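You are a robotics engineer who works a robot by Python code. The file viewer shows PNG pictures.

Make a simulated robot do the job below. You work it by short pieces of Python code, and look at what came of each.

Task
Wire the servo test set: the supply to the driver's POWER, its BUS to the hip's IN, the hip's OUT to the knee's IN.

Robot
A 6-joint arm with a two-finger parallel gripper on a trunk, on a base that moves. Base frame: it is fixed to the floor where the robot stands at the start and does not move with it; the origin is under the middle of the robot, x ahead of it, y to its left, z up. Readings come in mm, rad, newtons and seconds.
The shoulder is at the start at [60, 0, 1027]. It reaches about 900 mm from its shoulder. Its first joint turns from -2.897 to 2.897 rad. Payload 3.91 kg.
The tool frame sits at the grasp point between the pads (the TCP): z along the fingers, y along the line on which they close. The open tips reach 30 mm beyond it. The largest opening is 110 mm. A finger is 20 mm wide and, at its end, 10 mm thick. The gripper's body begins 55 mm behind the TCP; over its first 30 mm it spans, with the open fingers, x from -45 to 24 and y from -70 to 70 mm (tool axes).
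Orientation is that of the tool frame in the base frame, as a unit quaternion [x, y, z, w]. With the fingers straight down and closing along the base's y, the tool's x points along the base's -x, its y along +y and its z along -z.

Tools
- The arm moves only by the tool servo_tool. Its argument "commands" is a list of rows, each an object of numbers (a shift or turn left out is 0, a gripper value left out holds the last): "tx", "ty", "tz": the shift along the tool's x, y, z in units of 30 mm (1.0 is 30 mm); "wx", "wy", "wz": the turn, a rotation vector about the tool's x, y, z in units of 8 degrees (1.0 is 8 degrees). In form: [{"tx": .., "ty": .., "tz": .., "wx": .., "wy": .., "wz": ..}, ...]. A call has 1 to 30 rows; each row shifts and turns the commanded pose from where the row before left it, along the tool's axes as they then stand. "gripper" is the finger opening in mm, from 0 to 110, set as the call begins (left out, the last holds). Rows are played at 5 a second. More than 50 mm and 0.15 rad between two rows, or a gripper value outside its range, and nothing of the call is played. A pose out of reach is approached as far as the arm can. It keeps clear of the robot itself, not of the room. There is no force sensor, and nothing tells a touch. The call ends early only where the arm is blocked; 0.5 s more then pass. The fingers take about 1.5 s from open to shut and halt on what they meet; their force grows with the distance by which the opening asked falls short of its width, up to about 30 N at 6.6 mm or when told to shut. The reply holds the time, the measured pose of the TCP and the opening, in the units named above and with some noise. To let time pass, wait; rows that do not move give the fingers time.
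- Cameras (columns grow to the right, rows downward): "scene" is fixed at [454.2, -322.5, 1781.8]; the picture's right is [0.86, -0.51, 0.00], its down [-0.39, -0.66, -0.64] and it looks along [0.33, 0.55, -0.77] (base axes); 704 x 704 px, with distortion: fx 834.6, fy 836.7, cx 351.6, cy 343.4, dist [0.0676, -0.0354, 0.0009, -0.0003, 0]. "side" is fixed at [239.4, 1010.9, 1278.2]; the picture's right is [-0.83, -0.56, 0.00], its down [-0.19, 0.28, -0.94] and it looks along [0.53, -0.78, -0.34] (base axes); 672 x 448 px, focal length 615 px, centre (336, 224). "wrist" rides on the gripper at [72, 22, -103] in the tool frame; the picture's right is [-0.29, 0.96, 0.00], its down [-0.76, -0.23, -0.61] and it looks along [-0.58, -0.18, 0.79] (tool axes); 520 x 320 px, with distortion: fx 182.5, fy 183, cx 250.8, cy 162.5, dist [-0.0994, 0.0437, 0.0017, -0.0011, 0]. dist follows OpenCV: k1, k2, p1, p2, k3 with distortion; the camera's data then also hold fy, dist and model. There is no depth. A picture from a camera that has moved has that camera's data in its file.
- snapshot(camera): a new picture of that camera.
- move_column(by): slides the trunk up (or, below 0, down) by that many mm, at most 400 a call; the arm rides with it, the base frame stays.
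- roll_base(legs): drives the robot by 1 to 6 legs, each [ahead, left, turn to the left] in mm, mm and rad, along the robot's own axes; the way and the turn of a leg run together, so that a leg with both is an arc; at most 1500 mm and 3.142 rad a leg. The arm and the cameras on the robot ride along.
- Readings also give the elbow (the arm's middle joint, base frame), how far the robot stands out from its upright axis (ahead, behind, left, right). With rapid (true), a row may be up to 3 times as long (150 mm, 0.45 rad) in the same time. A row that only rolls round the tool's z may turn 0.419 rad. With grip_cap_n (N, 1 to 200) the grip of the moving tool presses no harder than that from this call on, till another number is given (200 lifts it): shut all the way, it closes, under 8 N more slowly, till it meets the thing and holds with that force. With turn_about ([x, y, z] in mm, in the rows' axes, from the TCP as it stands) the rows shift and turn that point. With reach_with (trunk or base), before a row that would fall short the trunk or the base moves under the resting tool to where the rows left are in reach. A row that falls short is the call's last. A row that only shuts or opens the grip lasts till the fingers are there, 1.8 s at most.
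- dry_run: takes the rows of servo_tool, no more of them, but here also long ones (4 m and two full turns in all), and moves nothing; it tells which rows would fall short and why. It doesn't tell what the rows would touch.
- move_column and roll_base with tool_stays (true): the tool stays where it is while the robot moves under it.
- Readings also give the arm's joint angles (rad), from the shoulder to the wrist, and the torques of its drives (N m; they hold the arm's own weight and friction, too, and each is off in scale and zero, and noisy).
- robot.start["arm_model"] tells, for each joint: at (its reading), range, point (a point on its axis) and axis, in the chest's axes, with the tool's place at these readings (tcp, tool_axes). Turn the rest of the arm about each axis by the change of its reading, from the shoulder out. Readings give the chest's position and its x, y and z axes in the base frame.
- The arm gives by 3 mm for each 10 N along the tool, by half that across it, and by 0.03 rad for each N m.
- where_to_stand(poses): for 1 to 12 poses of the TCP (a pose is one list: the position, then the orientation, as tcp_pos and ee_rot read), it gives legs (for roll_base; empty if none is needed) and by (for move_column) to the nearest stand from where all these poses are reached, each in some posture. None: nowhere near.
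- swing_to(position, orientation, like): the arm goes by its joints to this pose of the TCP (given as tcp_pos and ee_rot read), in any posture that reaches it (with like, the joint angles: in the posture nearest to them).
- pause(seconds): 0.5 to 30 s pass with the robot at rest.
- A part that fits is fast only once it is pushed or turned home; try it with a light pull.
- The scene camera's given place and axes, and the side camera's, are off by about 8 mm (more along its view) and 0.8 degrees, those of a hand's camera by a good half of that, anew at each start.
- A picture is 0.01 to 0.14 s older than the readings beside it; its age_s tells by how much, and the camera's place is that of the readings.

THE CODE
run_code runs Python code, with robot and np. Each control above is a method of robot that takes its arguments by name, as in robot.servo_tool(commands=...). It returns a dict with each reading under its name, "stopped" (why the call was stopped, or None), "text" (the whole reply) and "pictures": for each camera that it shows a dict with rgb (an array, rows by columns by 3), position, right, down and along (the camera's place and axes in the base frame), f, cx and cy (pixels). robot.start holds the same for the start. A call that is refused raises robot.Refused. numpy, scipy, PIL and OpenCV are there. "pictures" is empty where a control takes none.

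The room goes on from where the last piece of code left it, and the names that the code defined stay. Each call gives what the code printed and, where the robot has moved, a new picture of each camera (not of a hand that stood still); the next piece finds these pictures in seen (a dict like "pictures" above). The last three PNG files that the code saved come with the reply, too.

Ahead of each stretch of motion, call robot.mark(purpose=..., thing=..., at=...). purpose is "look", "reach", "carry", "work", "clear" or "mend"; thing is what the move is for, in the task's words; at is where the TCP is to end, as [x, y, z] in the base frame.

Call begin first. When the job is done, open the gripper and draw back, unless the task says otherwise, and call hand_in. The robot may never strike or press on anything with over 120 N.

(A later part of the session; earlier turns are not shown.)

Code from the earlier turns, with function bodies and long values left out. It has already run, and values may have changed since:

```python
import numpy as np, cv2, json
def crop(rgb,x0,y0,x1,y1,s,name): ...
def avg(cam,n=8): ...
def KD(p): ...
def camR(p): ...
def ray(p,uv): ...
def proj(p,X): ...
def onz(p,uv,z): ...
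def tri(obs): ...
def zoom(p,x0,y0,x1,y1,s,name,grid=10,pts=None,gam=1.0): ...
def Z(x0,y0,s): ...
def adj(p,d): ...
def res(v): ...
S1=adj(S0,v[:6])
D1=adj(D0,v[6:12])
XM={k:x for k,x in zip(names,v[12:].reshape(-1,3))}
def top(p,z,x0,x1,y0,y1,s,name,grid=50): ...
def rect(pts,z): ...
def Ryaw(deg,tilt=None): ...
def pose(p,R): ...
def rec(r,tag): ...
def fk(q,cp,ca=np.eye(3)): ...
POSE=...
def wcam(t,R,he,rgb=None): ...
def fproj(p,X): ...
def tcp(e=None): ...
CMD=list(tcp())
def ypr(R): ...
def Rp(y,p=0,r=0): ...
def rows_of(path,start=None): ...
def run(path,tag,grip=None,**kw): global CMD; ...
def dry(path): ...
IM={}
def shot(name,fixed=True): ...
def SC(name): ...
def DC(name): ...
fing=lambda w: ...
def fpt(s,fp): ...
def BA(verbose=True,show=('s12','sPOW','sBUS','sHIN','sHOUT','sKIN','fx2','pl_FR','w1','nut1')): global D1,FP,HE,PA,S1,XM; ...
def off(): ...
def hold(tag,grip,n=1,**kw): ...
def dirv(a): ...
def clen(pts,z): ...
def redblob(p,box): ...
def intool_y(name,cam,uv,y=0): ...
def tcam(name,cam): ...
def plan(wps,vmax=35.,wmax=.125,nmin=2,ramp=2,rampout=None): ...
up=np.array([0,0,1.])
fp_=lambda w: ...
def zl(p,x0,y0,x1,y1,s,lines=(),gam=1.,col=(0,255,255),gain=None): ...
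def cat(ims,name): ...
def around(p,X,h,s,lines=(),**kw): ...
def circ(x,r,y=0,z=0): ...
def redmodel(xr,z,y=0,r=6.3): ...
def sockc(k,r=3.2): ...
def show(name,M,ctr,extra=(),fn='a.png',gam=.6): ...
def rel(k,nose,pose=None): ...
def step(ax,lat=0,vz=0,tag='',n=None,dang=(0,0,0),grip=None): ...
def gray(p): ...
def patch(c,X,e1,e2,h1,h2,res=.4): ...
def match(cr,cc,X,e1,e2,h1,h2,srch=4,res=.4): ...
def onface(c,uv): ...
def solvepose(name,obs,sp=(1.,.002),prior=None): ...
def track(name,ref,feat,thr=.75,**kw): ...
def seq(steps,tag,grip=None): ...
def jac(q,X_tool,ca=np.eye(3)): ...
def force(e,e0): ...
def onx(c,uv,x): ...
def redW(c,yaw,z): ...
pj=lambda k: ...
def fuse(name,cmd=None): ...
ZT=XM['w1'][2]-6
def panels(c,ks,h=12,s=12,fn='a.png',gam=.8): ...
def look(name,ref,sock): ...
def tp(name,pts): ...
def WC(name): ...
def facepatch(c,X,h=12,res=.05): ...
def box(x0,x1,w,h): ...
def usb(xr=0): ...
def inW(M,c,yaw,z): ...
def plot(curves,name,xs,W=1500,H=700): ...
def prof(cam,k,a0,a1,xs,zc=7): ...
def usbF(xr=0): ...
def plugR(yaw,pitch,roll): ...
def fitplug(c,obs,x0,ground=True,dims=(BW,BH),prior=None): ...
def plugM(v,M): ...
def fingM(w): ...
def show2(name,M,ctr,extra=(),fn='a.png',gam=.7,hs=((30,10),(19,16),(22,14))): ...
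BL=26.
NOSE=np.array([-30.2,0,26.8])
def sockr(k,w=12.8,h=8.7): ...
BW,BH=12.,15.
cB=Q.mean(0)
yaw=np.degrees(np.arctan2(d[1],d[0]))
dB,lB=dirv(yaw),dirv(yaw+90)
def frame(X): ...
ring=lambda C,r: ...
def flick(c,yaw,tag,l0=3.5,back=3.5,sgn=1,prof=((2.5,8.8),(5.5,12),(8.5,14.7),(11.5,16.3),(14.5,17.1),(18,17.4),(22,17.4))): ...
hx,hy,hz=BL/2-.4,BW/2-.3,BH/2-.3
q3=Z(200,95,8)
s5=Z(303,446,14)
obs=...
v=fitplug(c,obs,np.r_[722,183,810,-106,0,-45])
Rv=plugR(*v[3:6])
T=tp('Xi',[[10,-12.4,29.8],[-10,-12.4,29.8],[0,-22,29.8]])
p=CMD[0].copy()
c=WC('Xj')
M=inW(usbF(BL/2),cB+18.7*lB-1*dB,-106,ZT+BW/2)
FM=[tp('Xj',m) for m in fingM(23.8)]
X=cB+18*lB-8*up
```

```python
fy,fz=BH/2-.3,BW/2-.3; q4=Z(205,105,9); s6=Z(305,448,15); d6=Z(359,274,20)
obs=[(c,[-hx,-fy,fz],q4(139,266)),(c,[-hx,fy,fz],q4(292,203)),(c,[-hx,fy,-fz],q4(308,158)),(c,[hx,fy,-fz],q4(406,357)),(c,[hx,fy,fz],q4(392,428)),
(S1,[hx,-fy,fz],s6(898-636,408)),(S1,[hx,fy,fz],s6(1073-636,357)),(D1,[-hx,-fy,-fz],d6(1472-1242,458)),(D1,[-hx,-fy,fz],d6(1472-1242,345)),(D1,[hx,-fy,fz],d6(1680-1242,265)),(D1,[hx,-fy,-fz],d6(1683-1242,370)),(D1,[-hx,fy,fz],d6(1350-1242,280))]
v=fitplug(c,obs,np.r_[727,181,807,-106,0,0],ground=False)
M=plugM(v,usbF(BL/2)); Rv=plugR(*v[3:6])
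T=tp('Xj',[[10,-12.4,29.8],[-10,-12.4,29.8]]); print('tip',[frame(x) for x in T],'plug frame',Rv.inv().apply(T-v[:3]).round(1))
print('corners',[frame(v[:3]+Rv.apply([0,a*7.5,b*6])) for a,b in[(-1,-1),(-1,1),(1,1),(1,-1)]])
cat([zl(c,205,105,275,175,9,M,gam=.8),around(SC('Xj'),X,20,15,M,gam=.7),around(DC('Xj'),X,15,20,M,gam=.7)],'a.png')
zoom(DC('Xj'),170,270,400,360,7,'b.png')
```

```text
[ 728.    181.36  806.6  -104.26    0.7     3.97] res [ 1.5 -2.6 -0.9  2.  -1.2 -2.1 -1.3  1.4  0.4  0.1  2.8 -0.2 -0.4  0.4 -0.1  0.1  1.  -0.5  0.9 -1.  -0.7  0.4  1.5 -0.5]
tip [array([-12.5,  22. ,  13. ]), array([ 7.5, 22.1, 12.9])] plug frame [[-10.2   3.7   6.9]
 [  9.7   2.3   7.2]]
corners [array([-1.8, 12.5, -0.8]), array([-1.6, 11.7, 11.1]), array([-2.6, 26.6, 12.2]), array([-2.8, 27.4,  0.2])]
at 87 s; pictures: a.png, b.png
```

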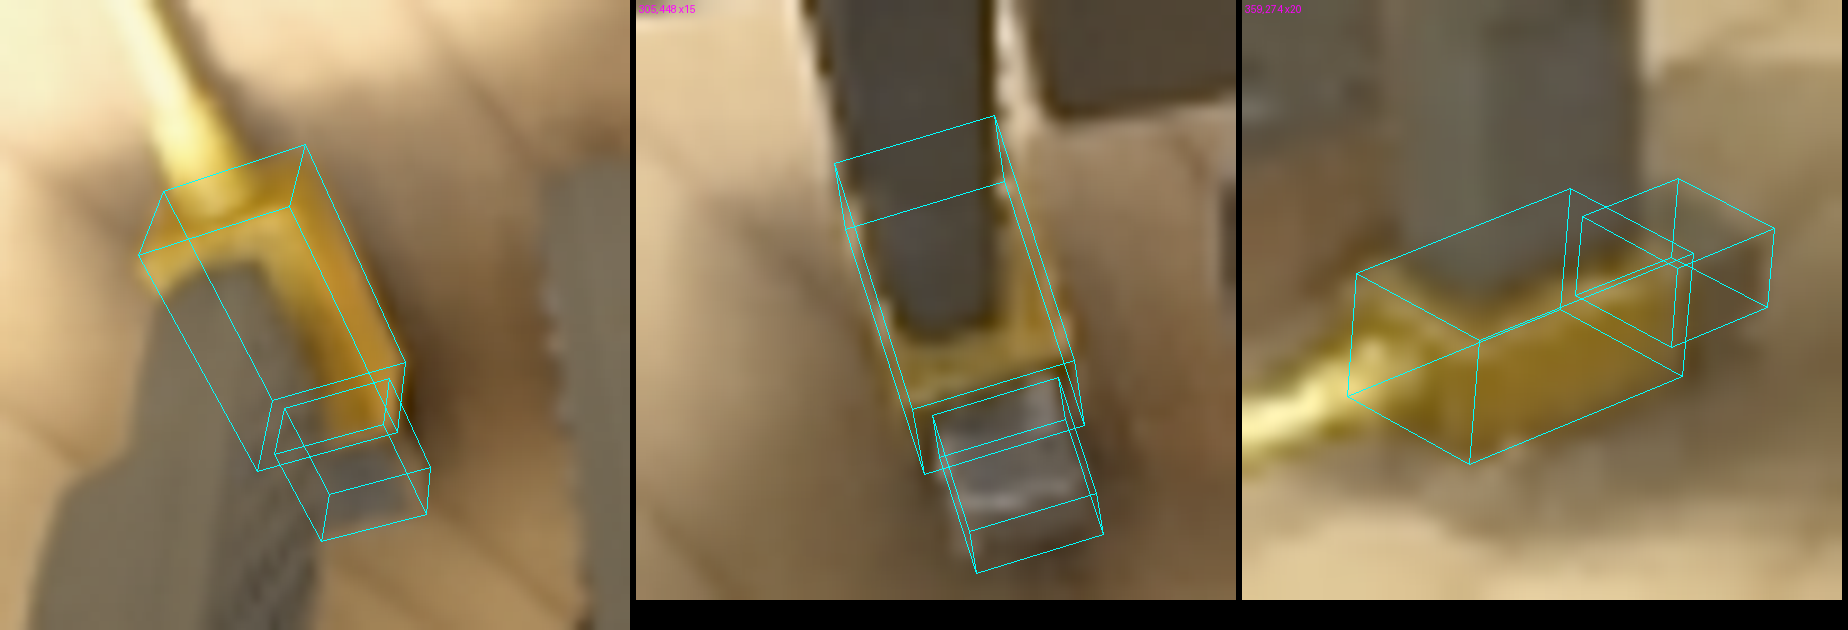

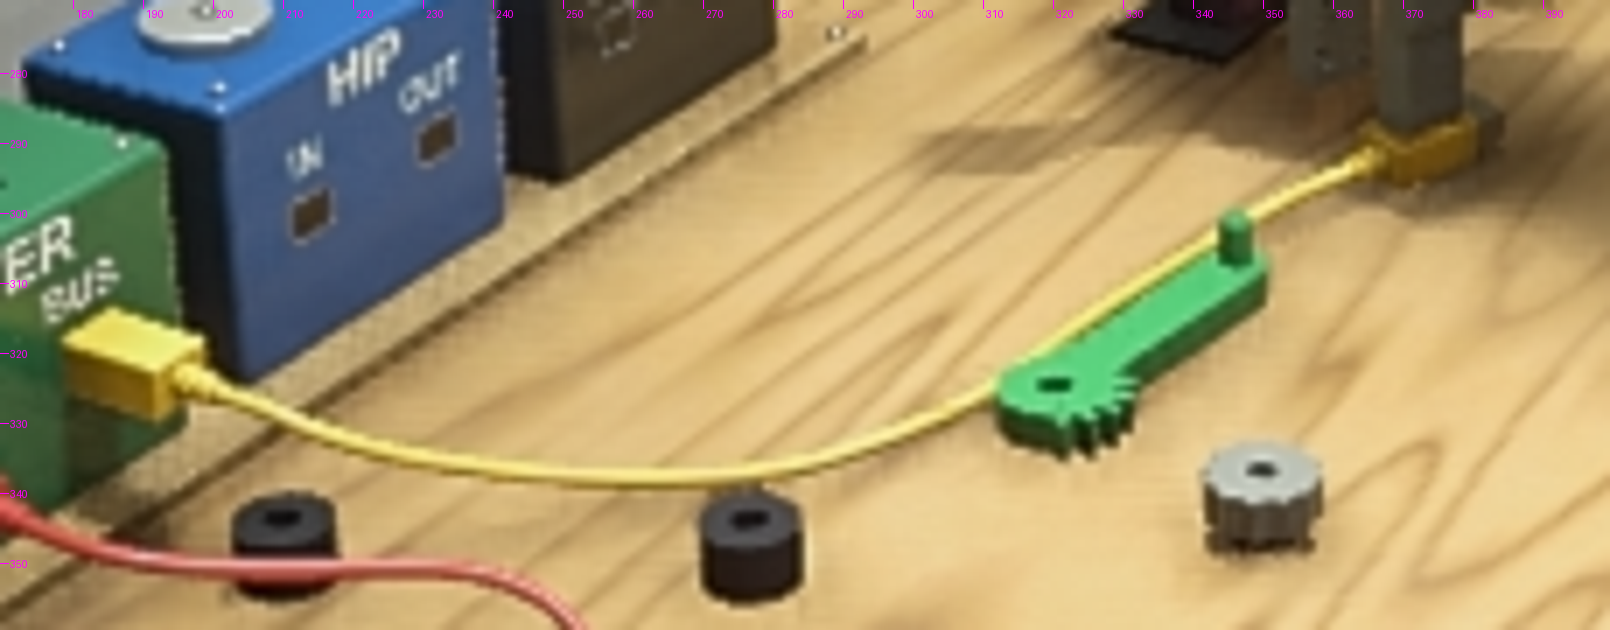

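```python
p=CMD[0].copy(); vB=v.copy()
robot.mark(purpose='reach',thing='yellow bus lead, second plug',at=[float(x) for x in np.r_[vB[:2],833]-3*dirv(-105.5)])
run([(p-a*lB+z*up,CMD[1]) for a,z in[(4,.3),(8,.3)]],'backY2')
shot('Xk'); fuse('Xk',CMD); c=WC('Xk')
cat([zl(c,215,105,285,175,9,M,gam=.8),around(SC('Xk'),X,20,15,M,gam=.7),around(DC('Xk'),X,15,20,M,gam=.7)],'a.png')
```

```text
backY2 {'stopped': None, 'time_s': 88.1, 'tcp_pos': [736.1, 180.3, 844.8], 'ee_rot': [0.81, 0.586, 0.001, -0.001], 'gripper_width': 23.8, 'joint angles': [0.197, 0.712, 0.0, 1.705, 0.003, 0.724, 1.693], 'joint torques': [0.53, -14.43, 0.03, -5.1, -0.14, 0.08, 0.08], 'chest position': [268.0, 259.7, 1027.4]}
   meas-cmd [0.15 0.23 1.06] rot [ 0.0028 -0.0005  0.0033] ypr [-108.23    0.16   -0.03]
cam in tool [  71.43   21.58 -103.11] [-0.      0.0013  0.0006]
at 88 s; pictures: scene, wrist, side, a.png
```

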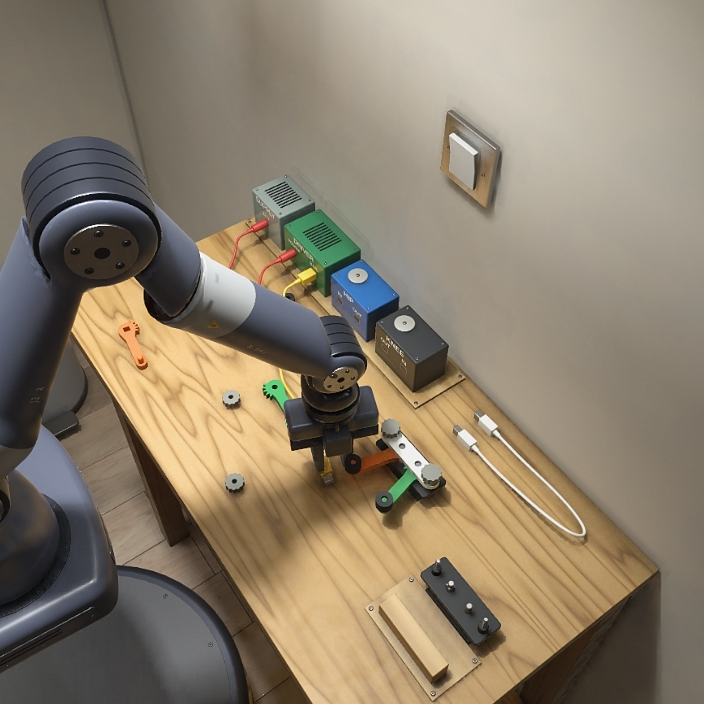

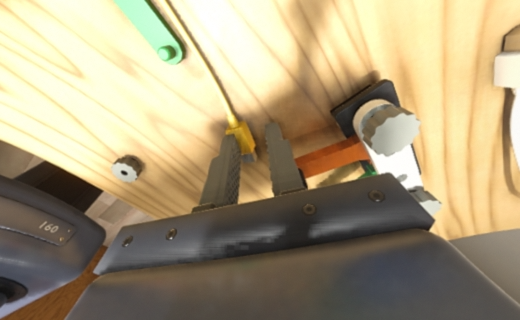

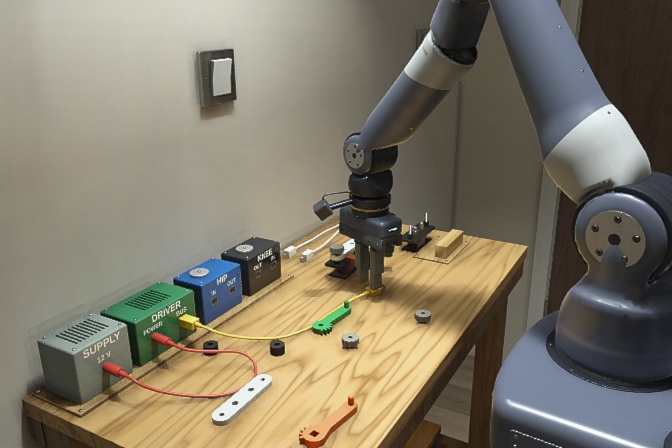

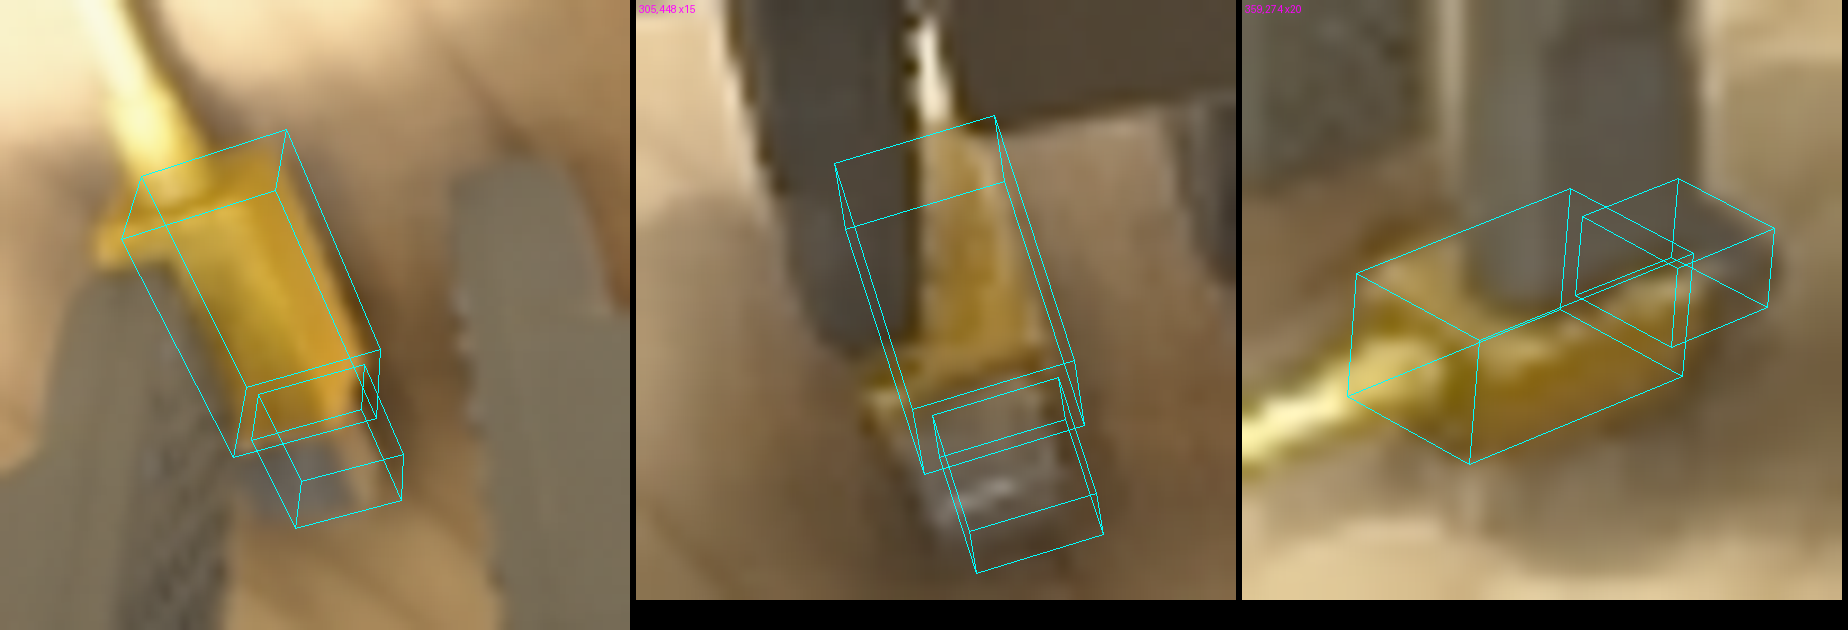

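```python
p=CMD[0].copy()
robot.mark(purpose='mend',thing='yellow bus plug, lay it flat again',at=[float(x) for x in p+7*lB+2.5*up])
run([(p+a*lB+z*up,CMD[1]) for a,z in[(3.5,-.8),(7,-1.8),(7,-1.8),(7,.3),(7,2.5)]],'flatY2')
shot('Xl'); fuse('Xl',CMD); c=WC('Xl')
cat([zl(c,205,105,275,175,9,M,gam=.8),around(SC('Xl'),X,20,15,M,gam=.7),around(DC('Xl'),X,15,20,M,gam=.7)],'a.png')
```

```text
flatY2 {'stopped': None, 'time_s': 89.6, 'tcp_pos': [741.8, 178.6, 846.3], 'ee_rot': [0.81, 0.586, 0.0, -0.001], 'gripper_width': 23.8, 'joint angles': [0.199, 0.719, 0.0, 1.682, 0.003, 0.74, 1.691], 'joint torques': [1.2, -14.75, 0.09, -5.44, -0.09, 0.06, 0.0], 'chest position': [268.1, 259.7, 1027.4]}
   meas-cmd [-0.79  0.74  0.06] rot [0.0016 0.0012 0.0033] ypr [-108.23    0.07   -0.09]
cam in tool [  70.5    21.4  -102.55] [-0.0002  0.0013 -0.0003]
at 90 s; pictures: scene, wrist, side, a.png
```

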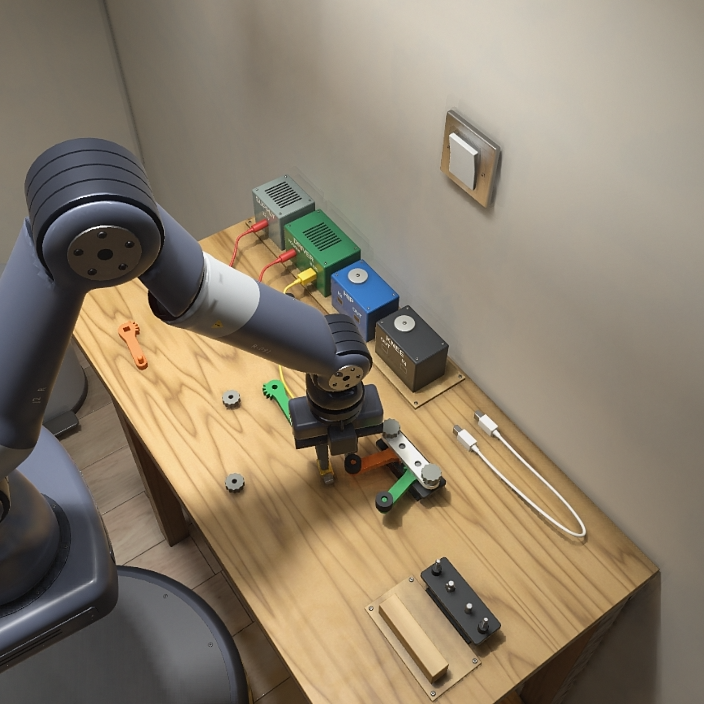

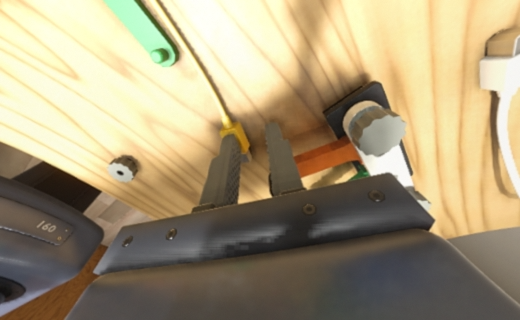

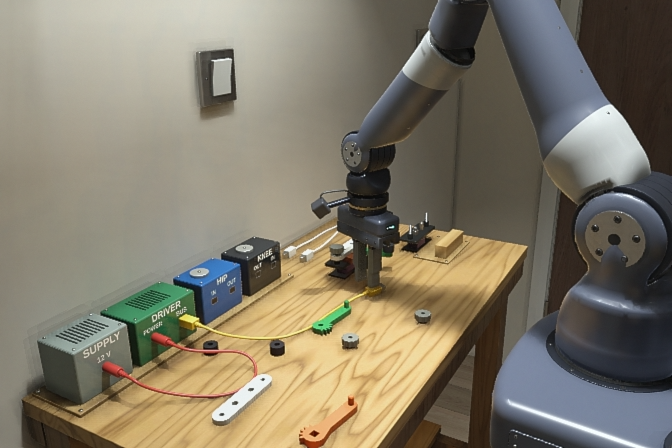

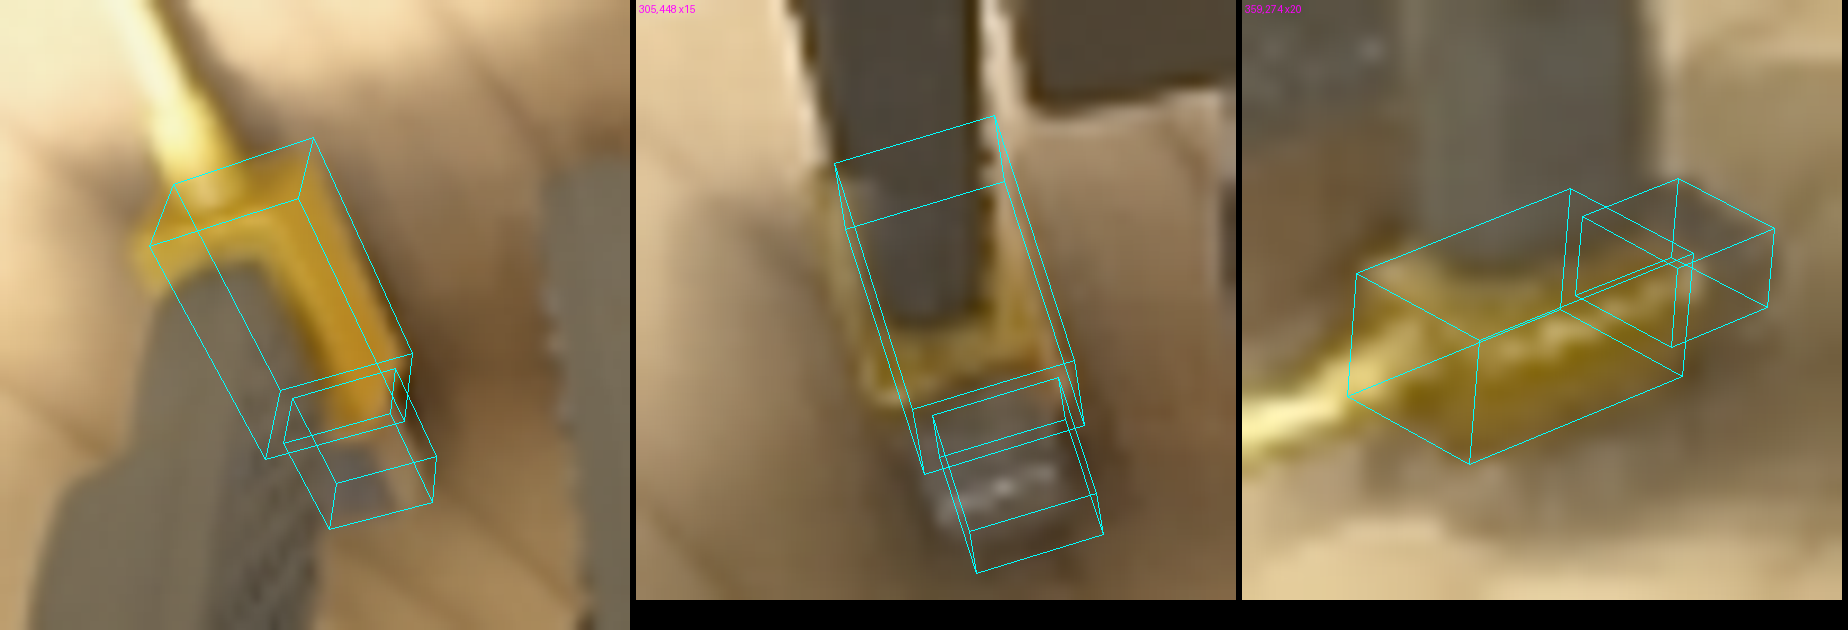

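```python
p=CMD[0].copy()
robot.mark(purpose='mend',thing='yellow bus plug, let it spring back to roll it the other way',at=[float(x) for x in p-26*lB+11*up])
run([(p+a*lB+z*up,CMD[1]) for a,z in[(0,9),(-8,12),(-20,12),(-26,11)]],'offY2')
shot('Xm'); fuse('Xm',CMD); c=WC('Xm')
M=inW(usb(BL/2),cB+6*lB-2*dB,-106,ZT+BH/2); X=cB-8*up
cat([zl(c,205,95,285,175,8,M,gam=.8),around(SC('Xm'),X,22,14,M,gam=.7),around(DC('Xm'),X,16,19,M,gam=.7)],'a.png')
```

```text
offY2 {'stopped': None, 'time_s': 90.9, 'tcp_pos': [717.5, 187.8, 857.0], 'ee_rot': [0.81, 0.586, 0.001, -0.001], 'gripper_width': 23.8, 'joint angles': [0.188, 0.648, 0.0, 1.772, 0.003, 0.723, 1.702], 'joint torques': [0.48, -13.54, 0.05, -5.15, -0.08, 0.03, 0.12], 'chest position': [268.0, 259.7, 1027.4]}
   meas-cmd [-0.43  1.72 -0.24] rot [ 0.0028 -0.0005  0.0033] ypr [-108.23    0.16   -0.03]
cam in tool [  69.73   20.25 -104.21] [ 0.0005 -0.0023  0.0012]
at 91 s; pictures: scene, wrist, side, a.png
```

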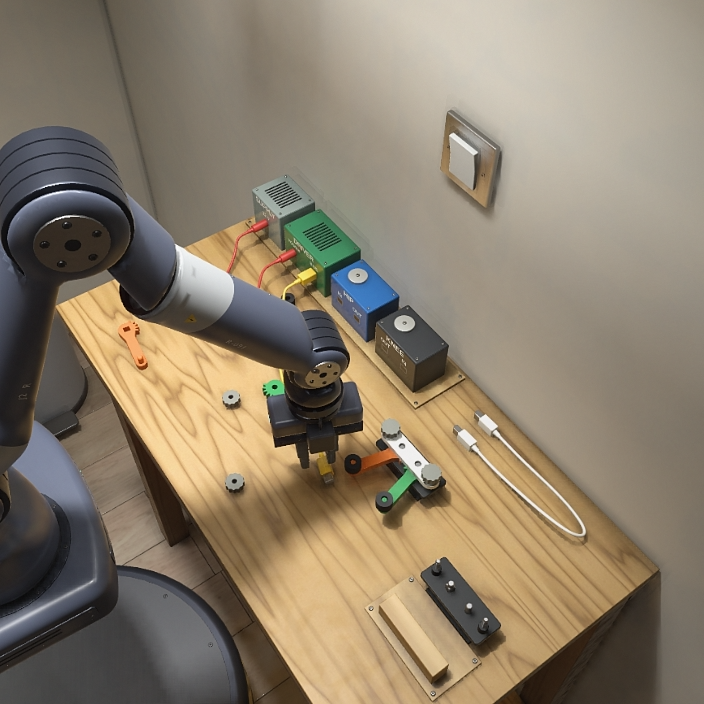

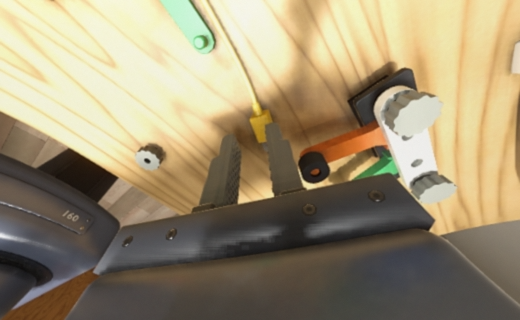

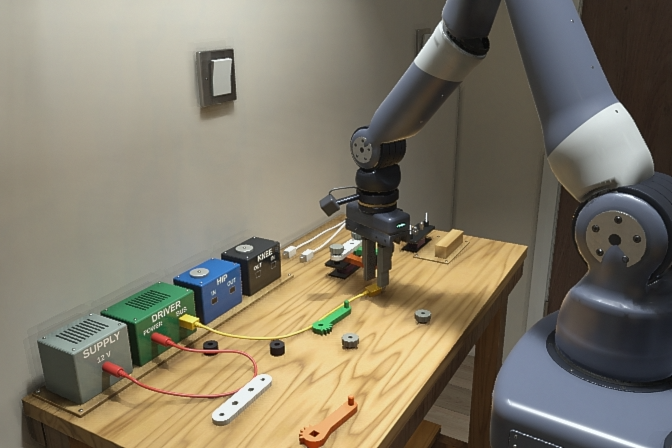

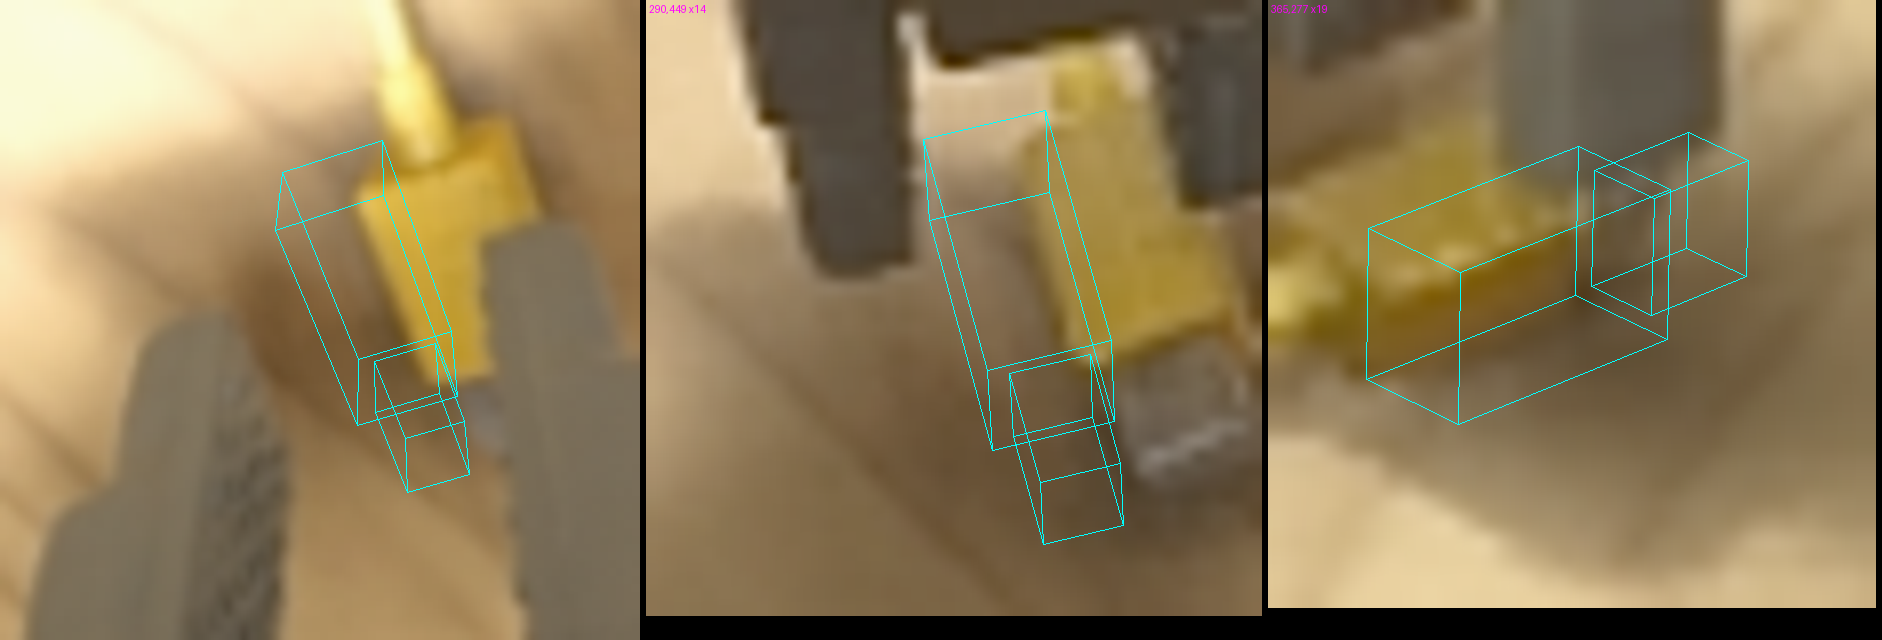

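```python
X=cB+17*lB-8*up
cat([around(c,X,24,13,gam=.9),around(SC('Xm'),X,19,16,gam=.7),around(DC('Xm'),X,15,20,gam=.7)],'a.png')
M=plugM(np.r_[725.5,182.5,808.9,-105.5,0,17],usbF(BL/2))
cat([around(c,X,24,13,M,gam=.9),around(SC('Xm'),X,19,16,M,gam=.7),around(DC('Xm'),X,15,20,M,gam=.7)],'b.png')
```

```text
at 91 s; pictures: a.png, b.png
```

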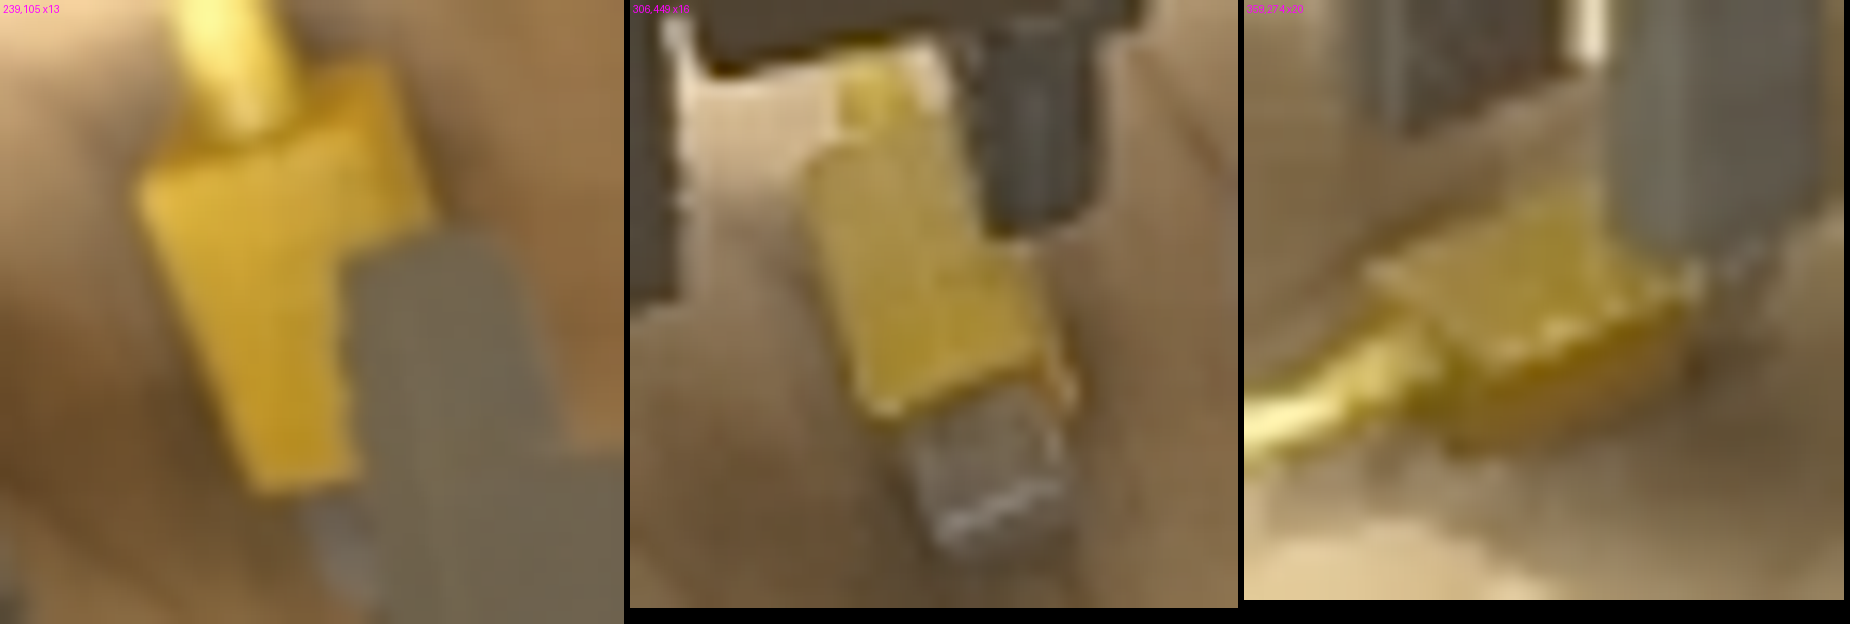

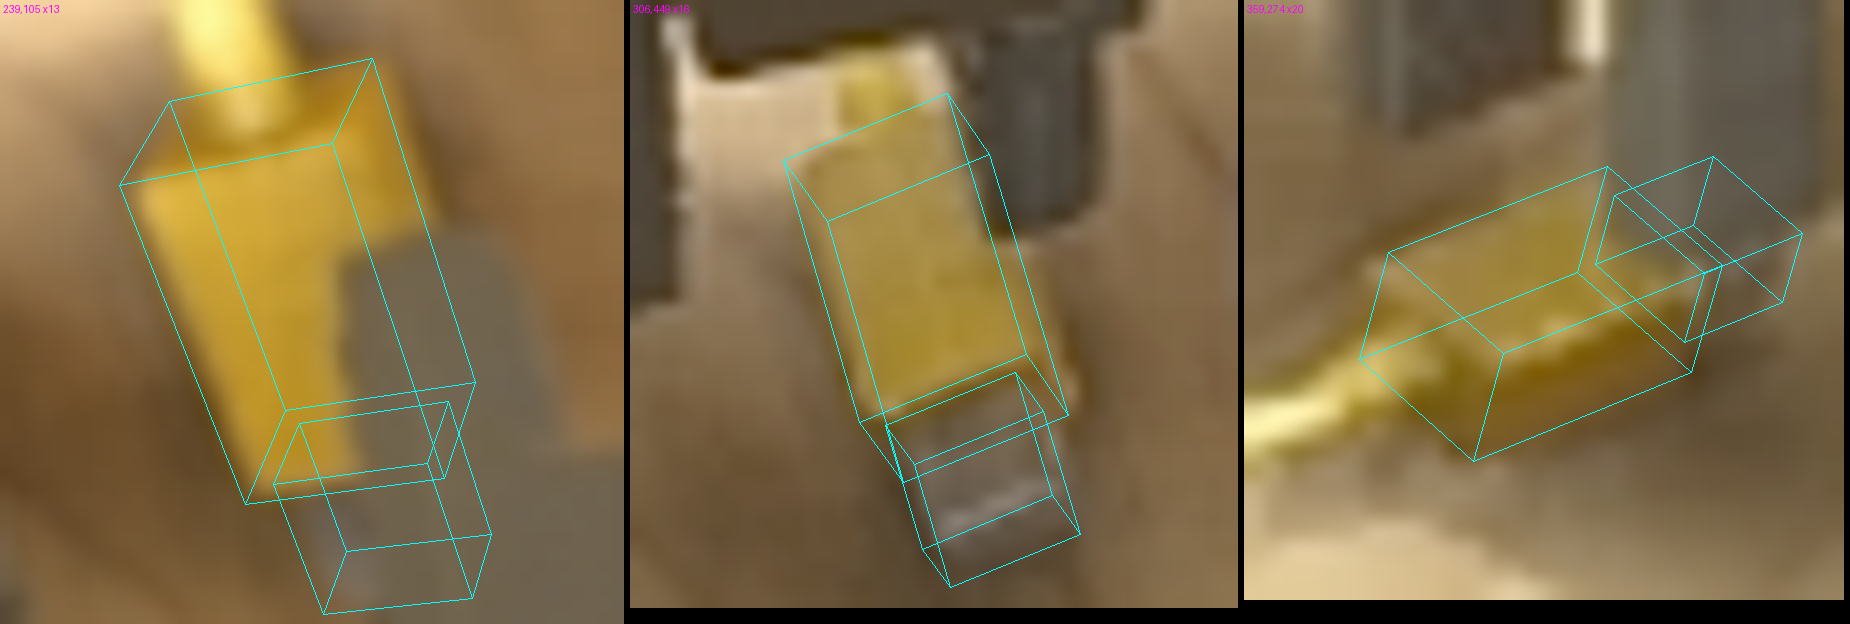

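```python
yaw=-105.5; Rg=Rp(yaw,0,15.5); cP=np.array([726.3,182.4,808.9])
g=cP-Rg.apply([-4,0,26.9])+[.6,-.4,-.3]; print(g)
robot.mark(purpose='reach',thing='yellow bus lead, second plug',at=[float(x) for x in g])
path=plan([(g-Rg.apply([0,0,17]),(yaw,0,15.5)),(g,(yaw,0,15.5))],vmax=8,wmax=.09,ramp=1); dry(path)
run(path,'downY2',grip=20.5)
hold('gripY2',0)
shot('Xn'); fuse('Xn',CMD)
HM=[m+[0,0,26.9] for m in usbF(9)]
show2('Xn',HM+fingM(15),[-8,0,25]); show2('Xn',[],[-8,0,25],fn='b.png')
```

```text
[721.0416914  187.77562162 834.52165919]
7 every row is in reach
downY2 {'stopped': None, 'time_s': 92.6, 'tcp_pos': [721.5, 189.1, 835.4], 'ee_rot': [0.788, 0.601, 0.08, 0.108], 'gripper_width': 21.0, 'joint angles': [0.166, 0.646, 0.0, 1.948, -0.115, 0.281, 1.782], 'joint torques': [0.38, -12.1, 0.25, -4.5, -0.19, -0.37, 0.1], 'chest position': [268.0, 259.8, 1027.4]}
   meas-cmd [0.46 1.32 0.88] rot [-0.0033  0.0019  0.0024] ypr [-105.36   -0.21   15.45]
gripY2 {'stopped': None, 'time_s': 93.1, 'tcp_pos': [722.0, 187.6, 834.8], 'ee_rot': [0.788, 0.601, 0.079, 0.108], 'gripper_width': 14.9, 'joint angles': [0.166, 0.646, 0.0, 1.946, -0.117, 0.283, 1.784], 'joint torques': [1.8, -12.41, 0.1, -3.22, -0.09, 0.0, 0.07], 'chest position': [268.0, 259.8, 1027.5]}
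   meas-cmd [ 0.96 -0.18  0.28] ypr [-105.38   -0.3    15.38]
cam in tool [  71.12   20.89 -104.17] [-0.0034  0.0027  0.0025]
at 93 s; pictures: scene, wrist, side, a.png, b.png
```

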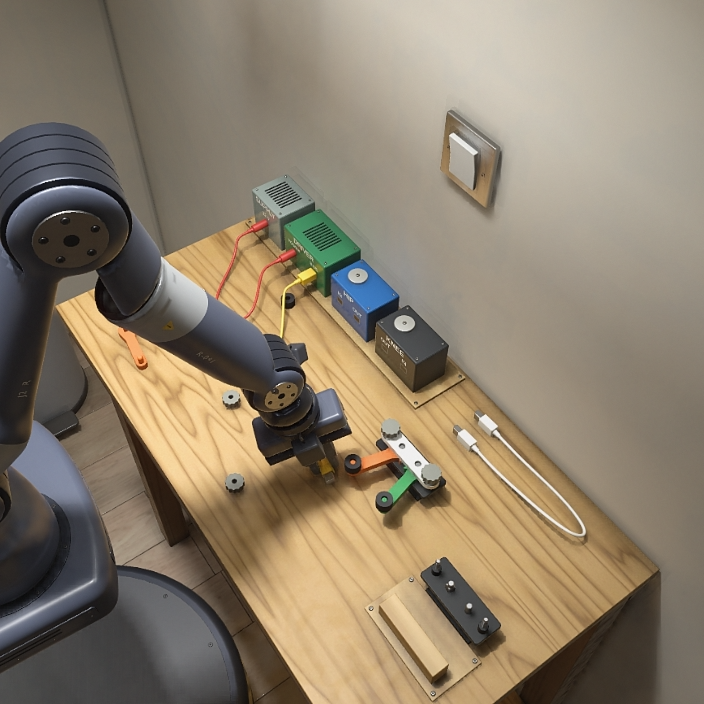

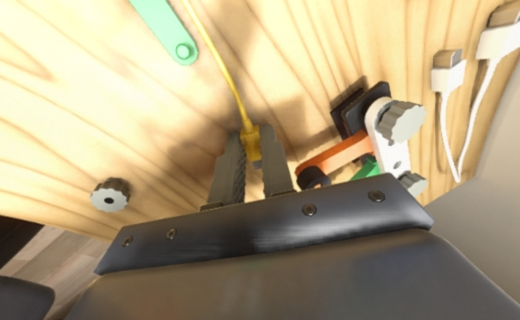

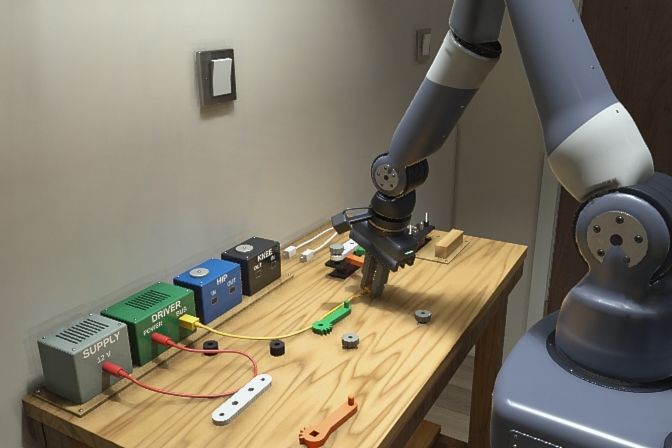

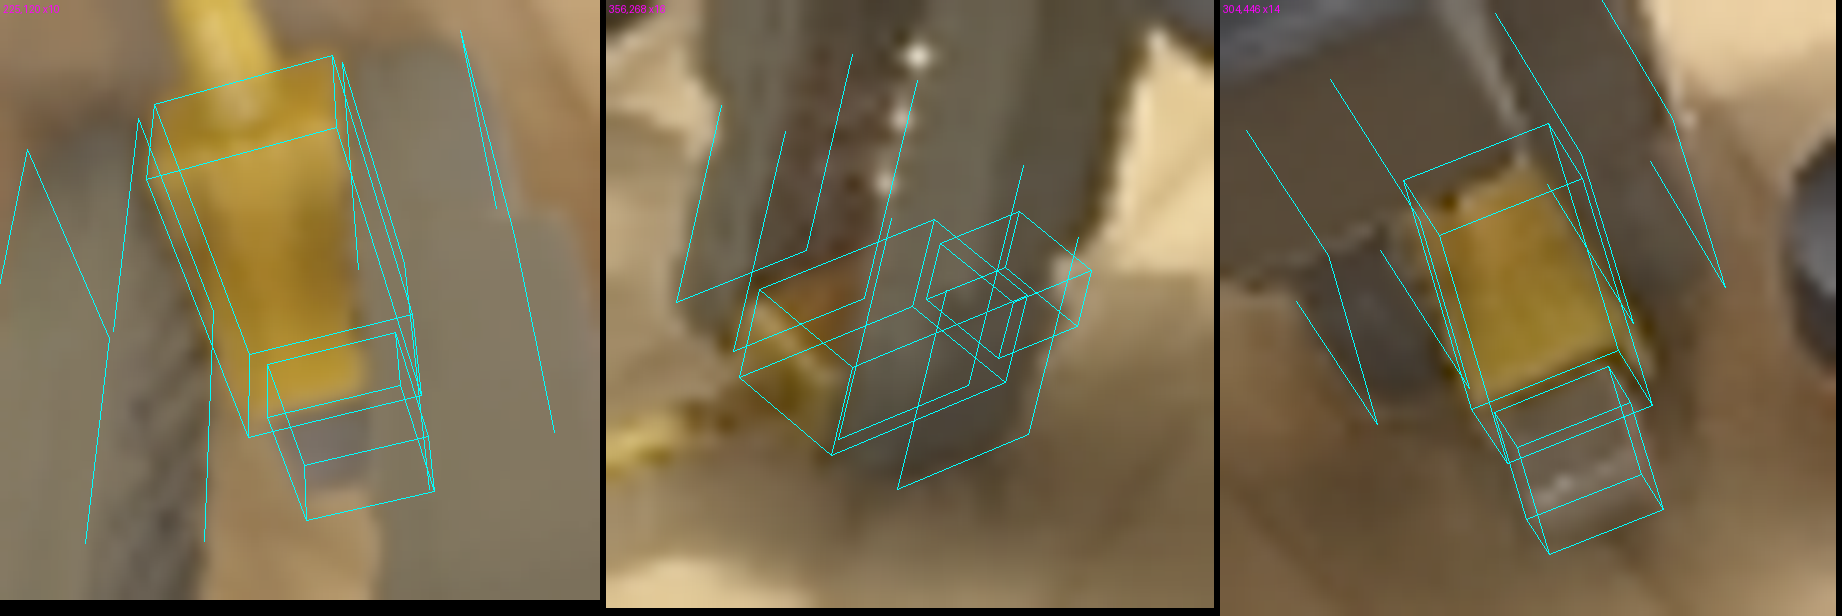

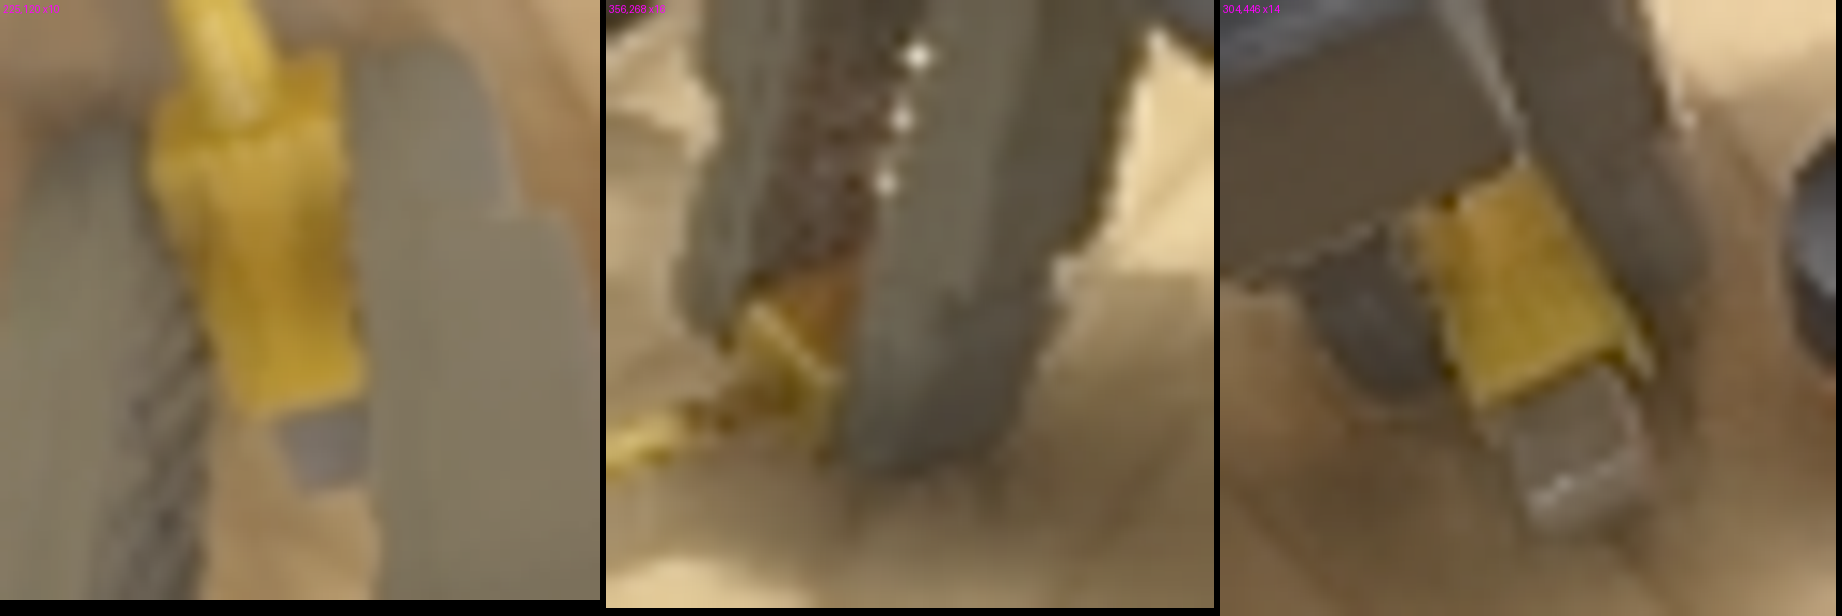

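```python
print(CMD[0], ypr(CMD[1]))
print(NOSE, len(HM), list(POSE.keys()))
print({k:np.round(v,1).tolist() for k,v in XM.items()})
```

```text
[721.0416914  187.77562162 834.52165919] [-105.5    0.    15.5]
[-30.2   0.   26.8] 12 ['W0', 'Wa', 'Wb', 'Wc', 'Wd', 'We', 'Wm', 'Wo', 'Xa', 'Xh', 'Xi', 'Xj', 'Xk', 'Xl', 'Xm', 'Xn']
{'sup_FL': [871.2, 651.4, 881.0], 'sup_BL': [927.1, 655.2, 881.1], 'sup_BR': [932.6, 584.2, 880.5], 'sup_FR': [876.7, 580.8, 880.8], 'drv_FL': [878.7, 554.2, 875.8], 'drv_BL': [934.1, 559.0, 875.9], 'drv_BR': [941.8, 458.0, 875.9], 'drv_FR': [885.9, 453.6, 875.9], 'hip_FL': [888.0, 423.8, 875.9], 'hip_BL': [934.3, 427.2, 875.9], 'hip_BR': [939.5, 346.3, 875.8], 'hip_FR': [894.0, 342.7, 875.9], 'kne_FL': [895.9, 310.5, 875.9], 'kne_BL': [942.2, 314.0, 875.8], 'kne_BR': [948.0, 233.2, 875.8], 'hip_hub': [912.5, 403.3, 880.7], 'kne_hub': [920.6, 289.4, 880.6], 'pl_FL': [857.4, 663.9, 805.7], 'pl_FR': [890.6, 207.2, 805.6], 's12': [867.0, 615.6, 839.2], 'sPOW': [872.6, 531.8, 839.3], 'sBUS': [877.1, 475.7, 839.3], 'sHIN': [882.2, 404.9, 839.2], 'sHOUT': [885.3, 361.0, 839.2], 'sKOUT': [890.1, 291.4, 839.2], 'sKIN': [893.6, 247.3, 839.3], 'w1': [705.5, 573.7, 807.2], 'w2': [709.6, 548.6, 807.3], 'w3': [715.1, 516.4, 807.3], 'w4': [719.5, 491.0, 807.3], 'blk1': [826.7, 472.1, 813.4], 'blk2': [746.0, 420.0, 813.4], 'nut1': [667.7, 347.1, 814.1], 'nut2': [612.2, 222.8, 814.1], 'grnH': [731.3, 327.2, 809.3], 'orgH': [589.3, 544.9, 809.8], 'fx1': [739.2, -6.3, 803.9], 'fx2': [677.9, -11.1, 803.8], 'fx3': [747.8, -123.9, 803.9], 'fx4': [686.2, -128.2, 803.8], 'pin1': [763.3, -21.4, 857.6], 'pin4': [769.1, -105.4, 858.6]}
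at 93 s; pictures: none, as the robot has not moved
```

```python
from PIL import Image
print(IM.keys() if hasattr(IM,'keys') else type(IM))
s=robot.snapshot(camera='scene')['pictures']['scene']; d=robot.snapshot(camera='side')['pictures']['side']; w=robot.snapshot(camera='wrist')['pictures']['wrist']
Image.fromarray(s['rgb']).resize((1408,1408),Image.LANCZOS).save('a.png')
Image.fromarray(d['rgb']).resize((1344,896),Image.LANCZOS).save('b.png')
Image.fromarray(w['rgb']).resize((1560,960),Image.LANCZOS).save('c.png')
```

```text
dict_keys(['Wb', 'Wc', 'Wd', 'We', 'Wf', 'Wg', 'Wh', 'Wi', 'Wj', 'Wk', 'Wl', 'Wm', 'Wn', 'Wo', 'Wp', 'Wq', 'Wr', 'Ws', 'Wt', 'Wu', 'Wv', 'Ww', 'Wx', 'Wy', 'Xa', 'Xb', 'Xc', 'Xd', 'Xe', 'Xf', 'Xg', 'Xh', 'Xi', 'Xj', 'Xk', 'Xl', 'Xm', 'Xn'])
at 93 s; pictures: a.png, b.png, c.png
```

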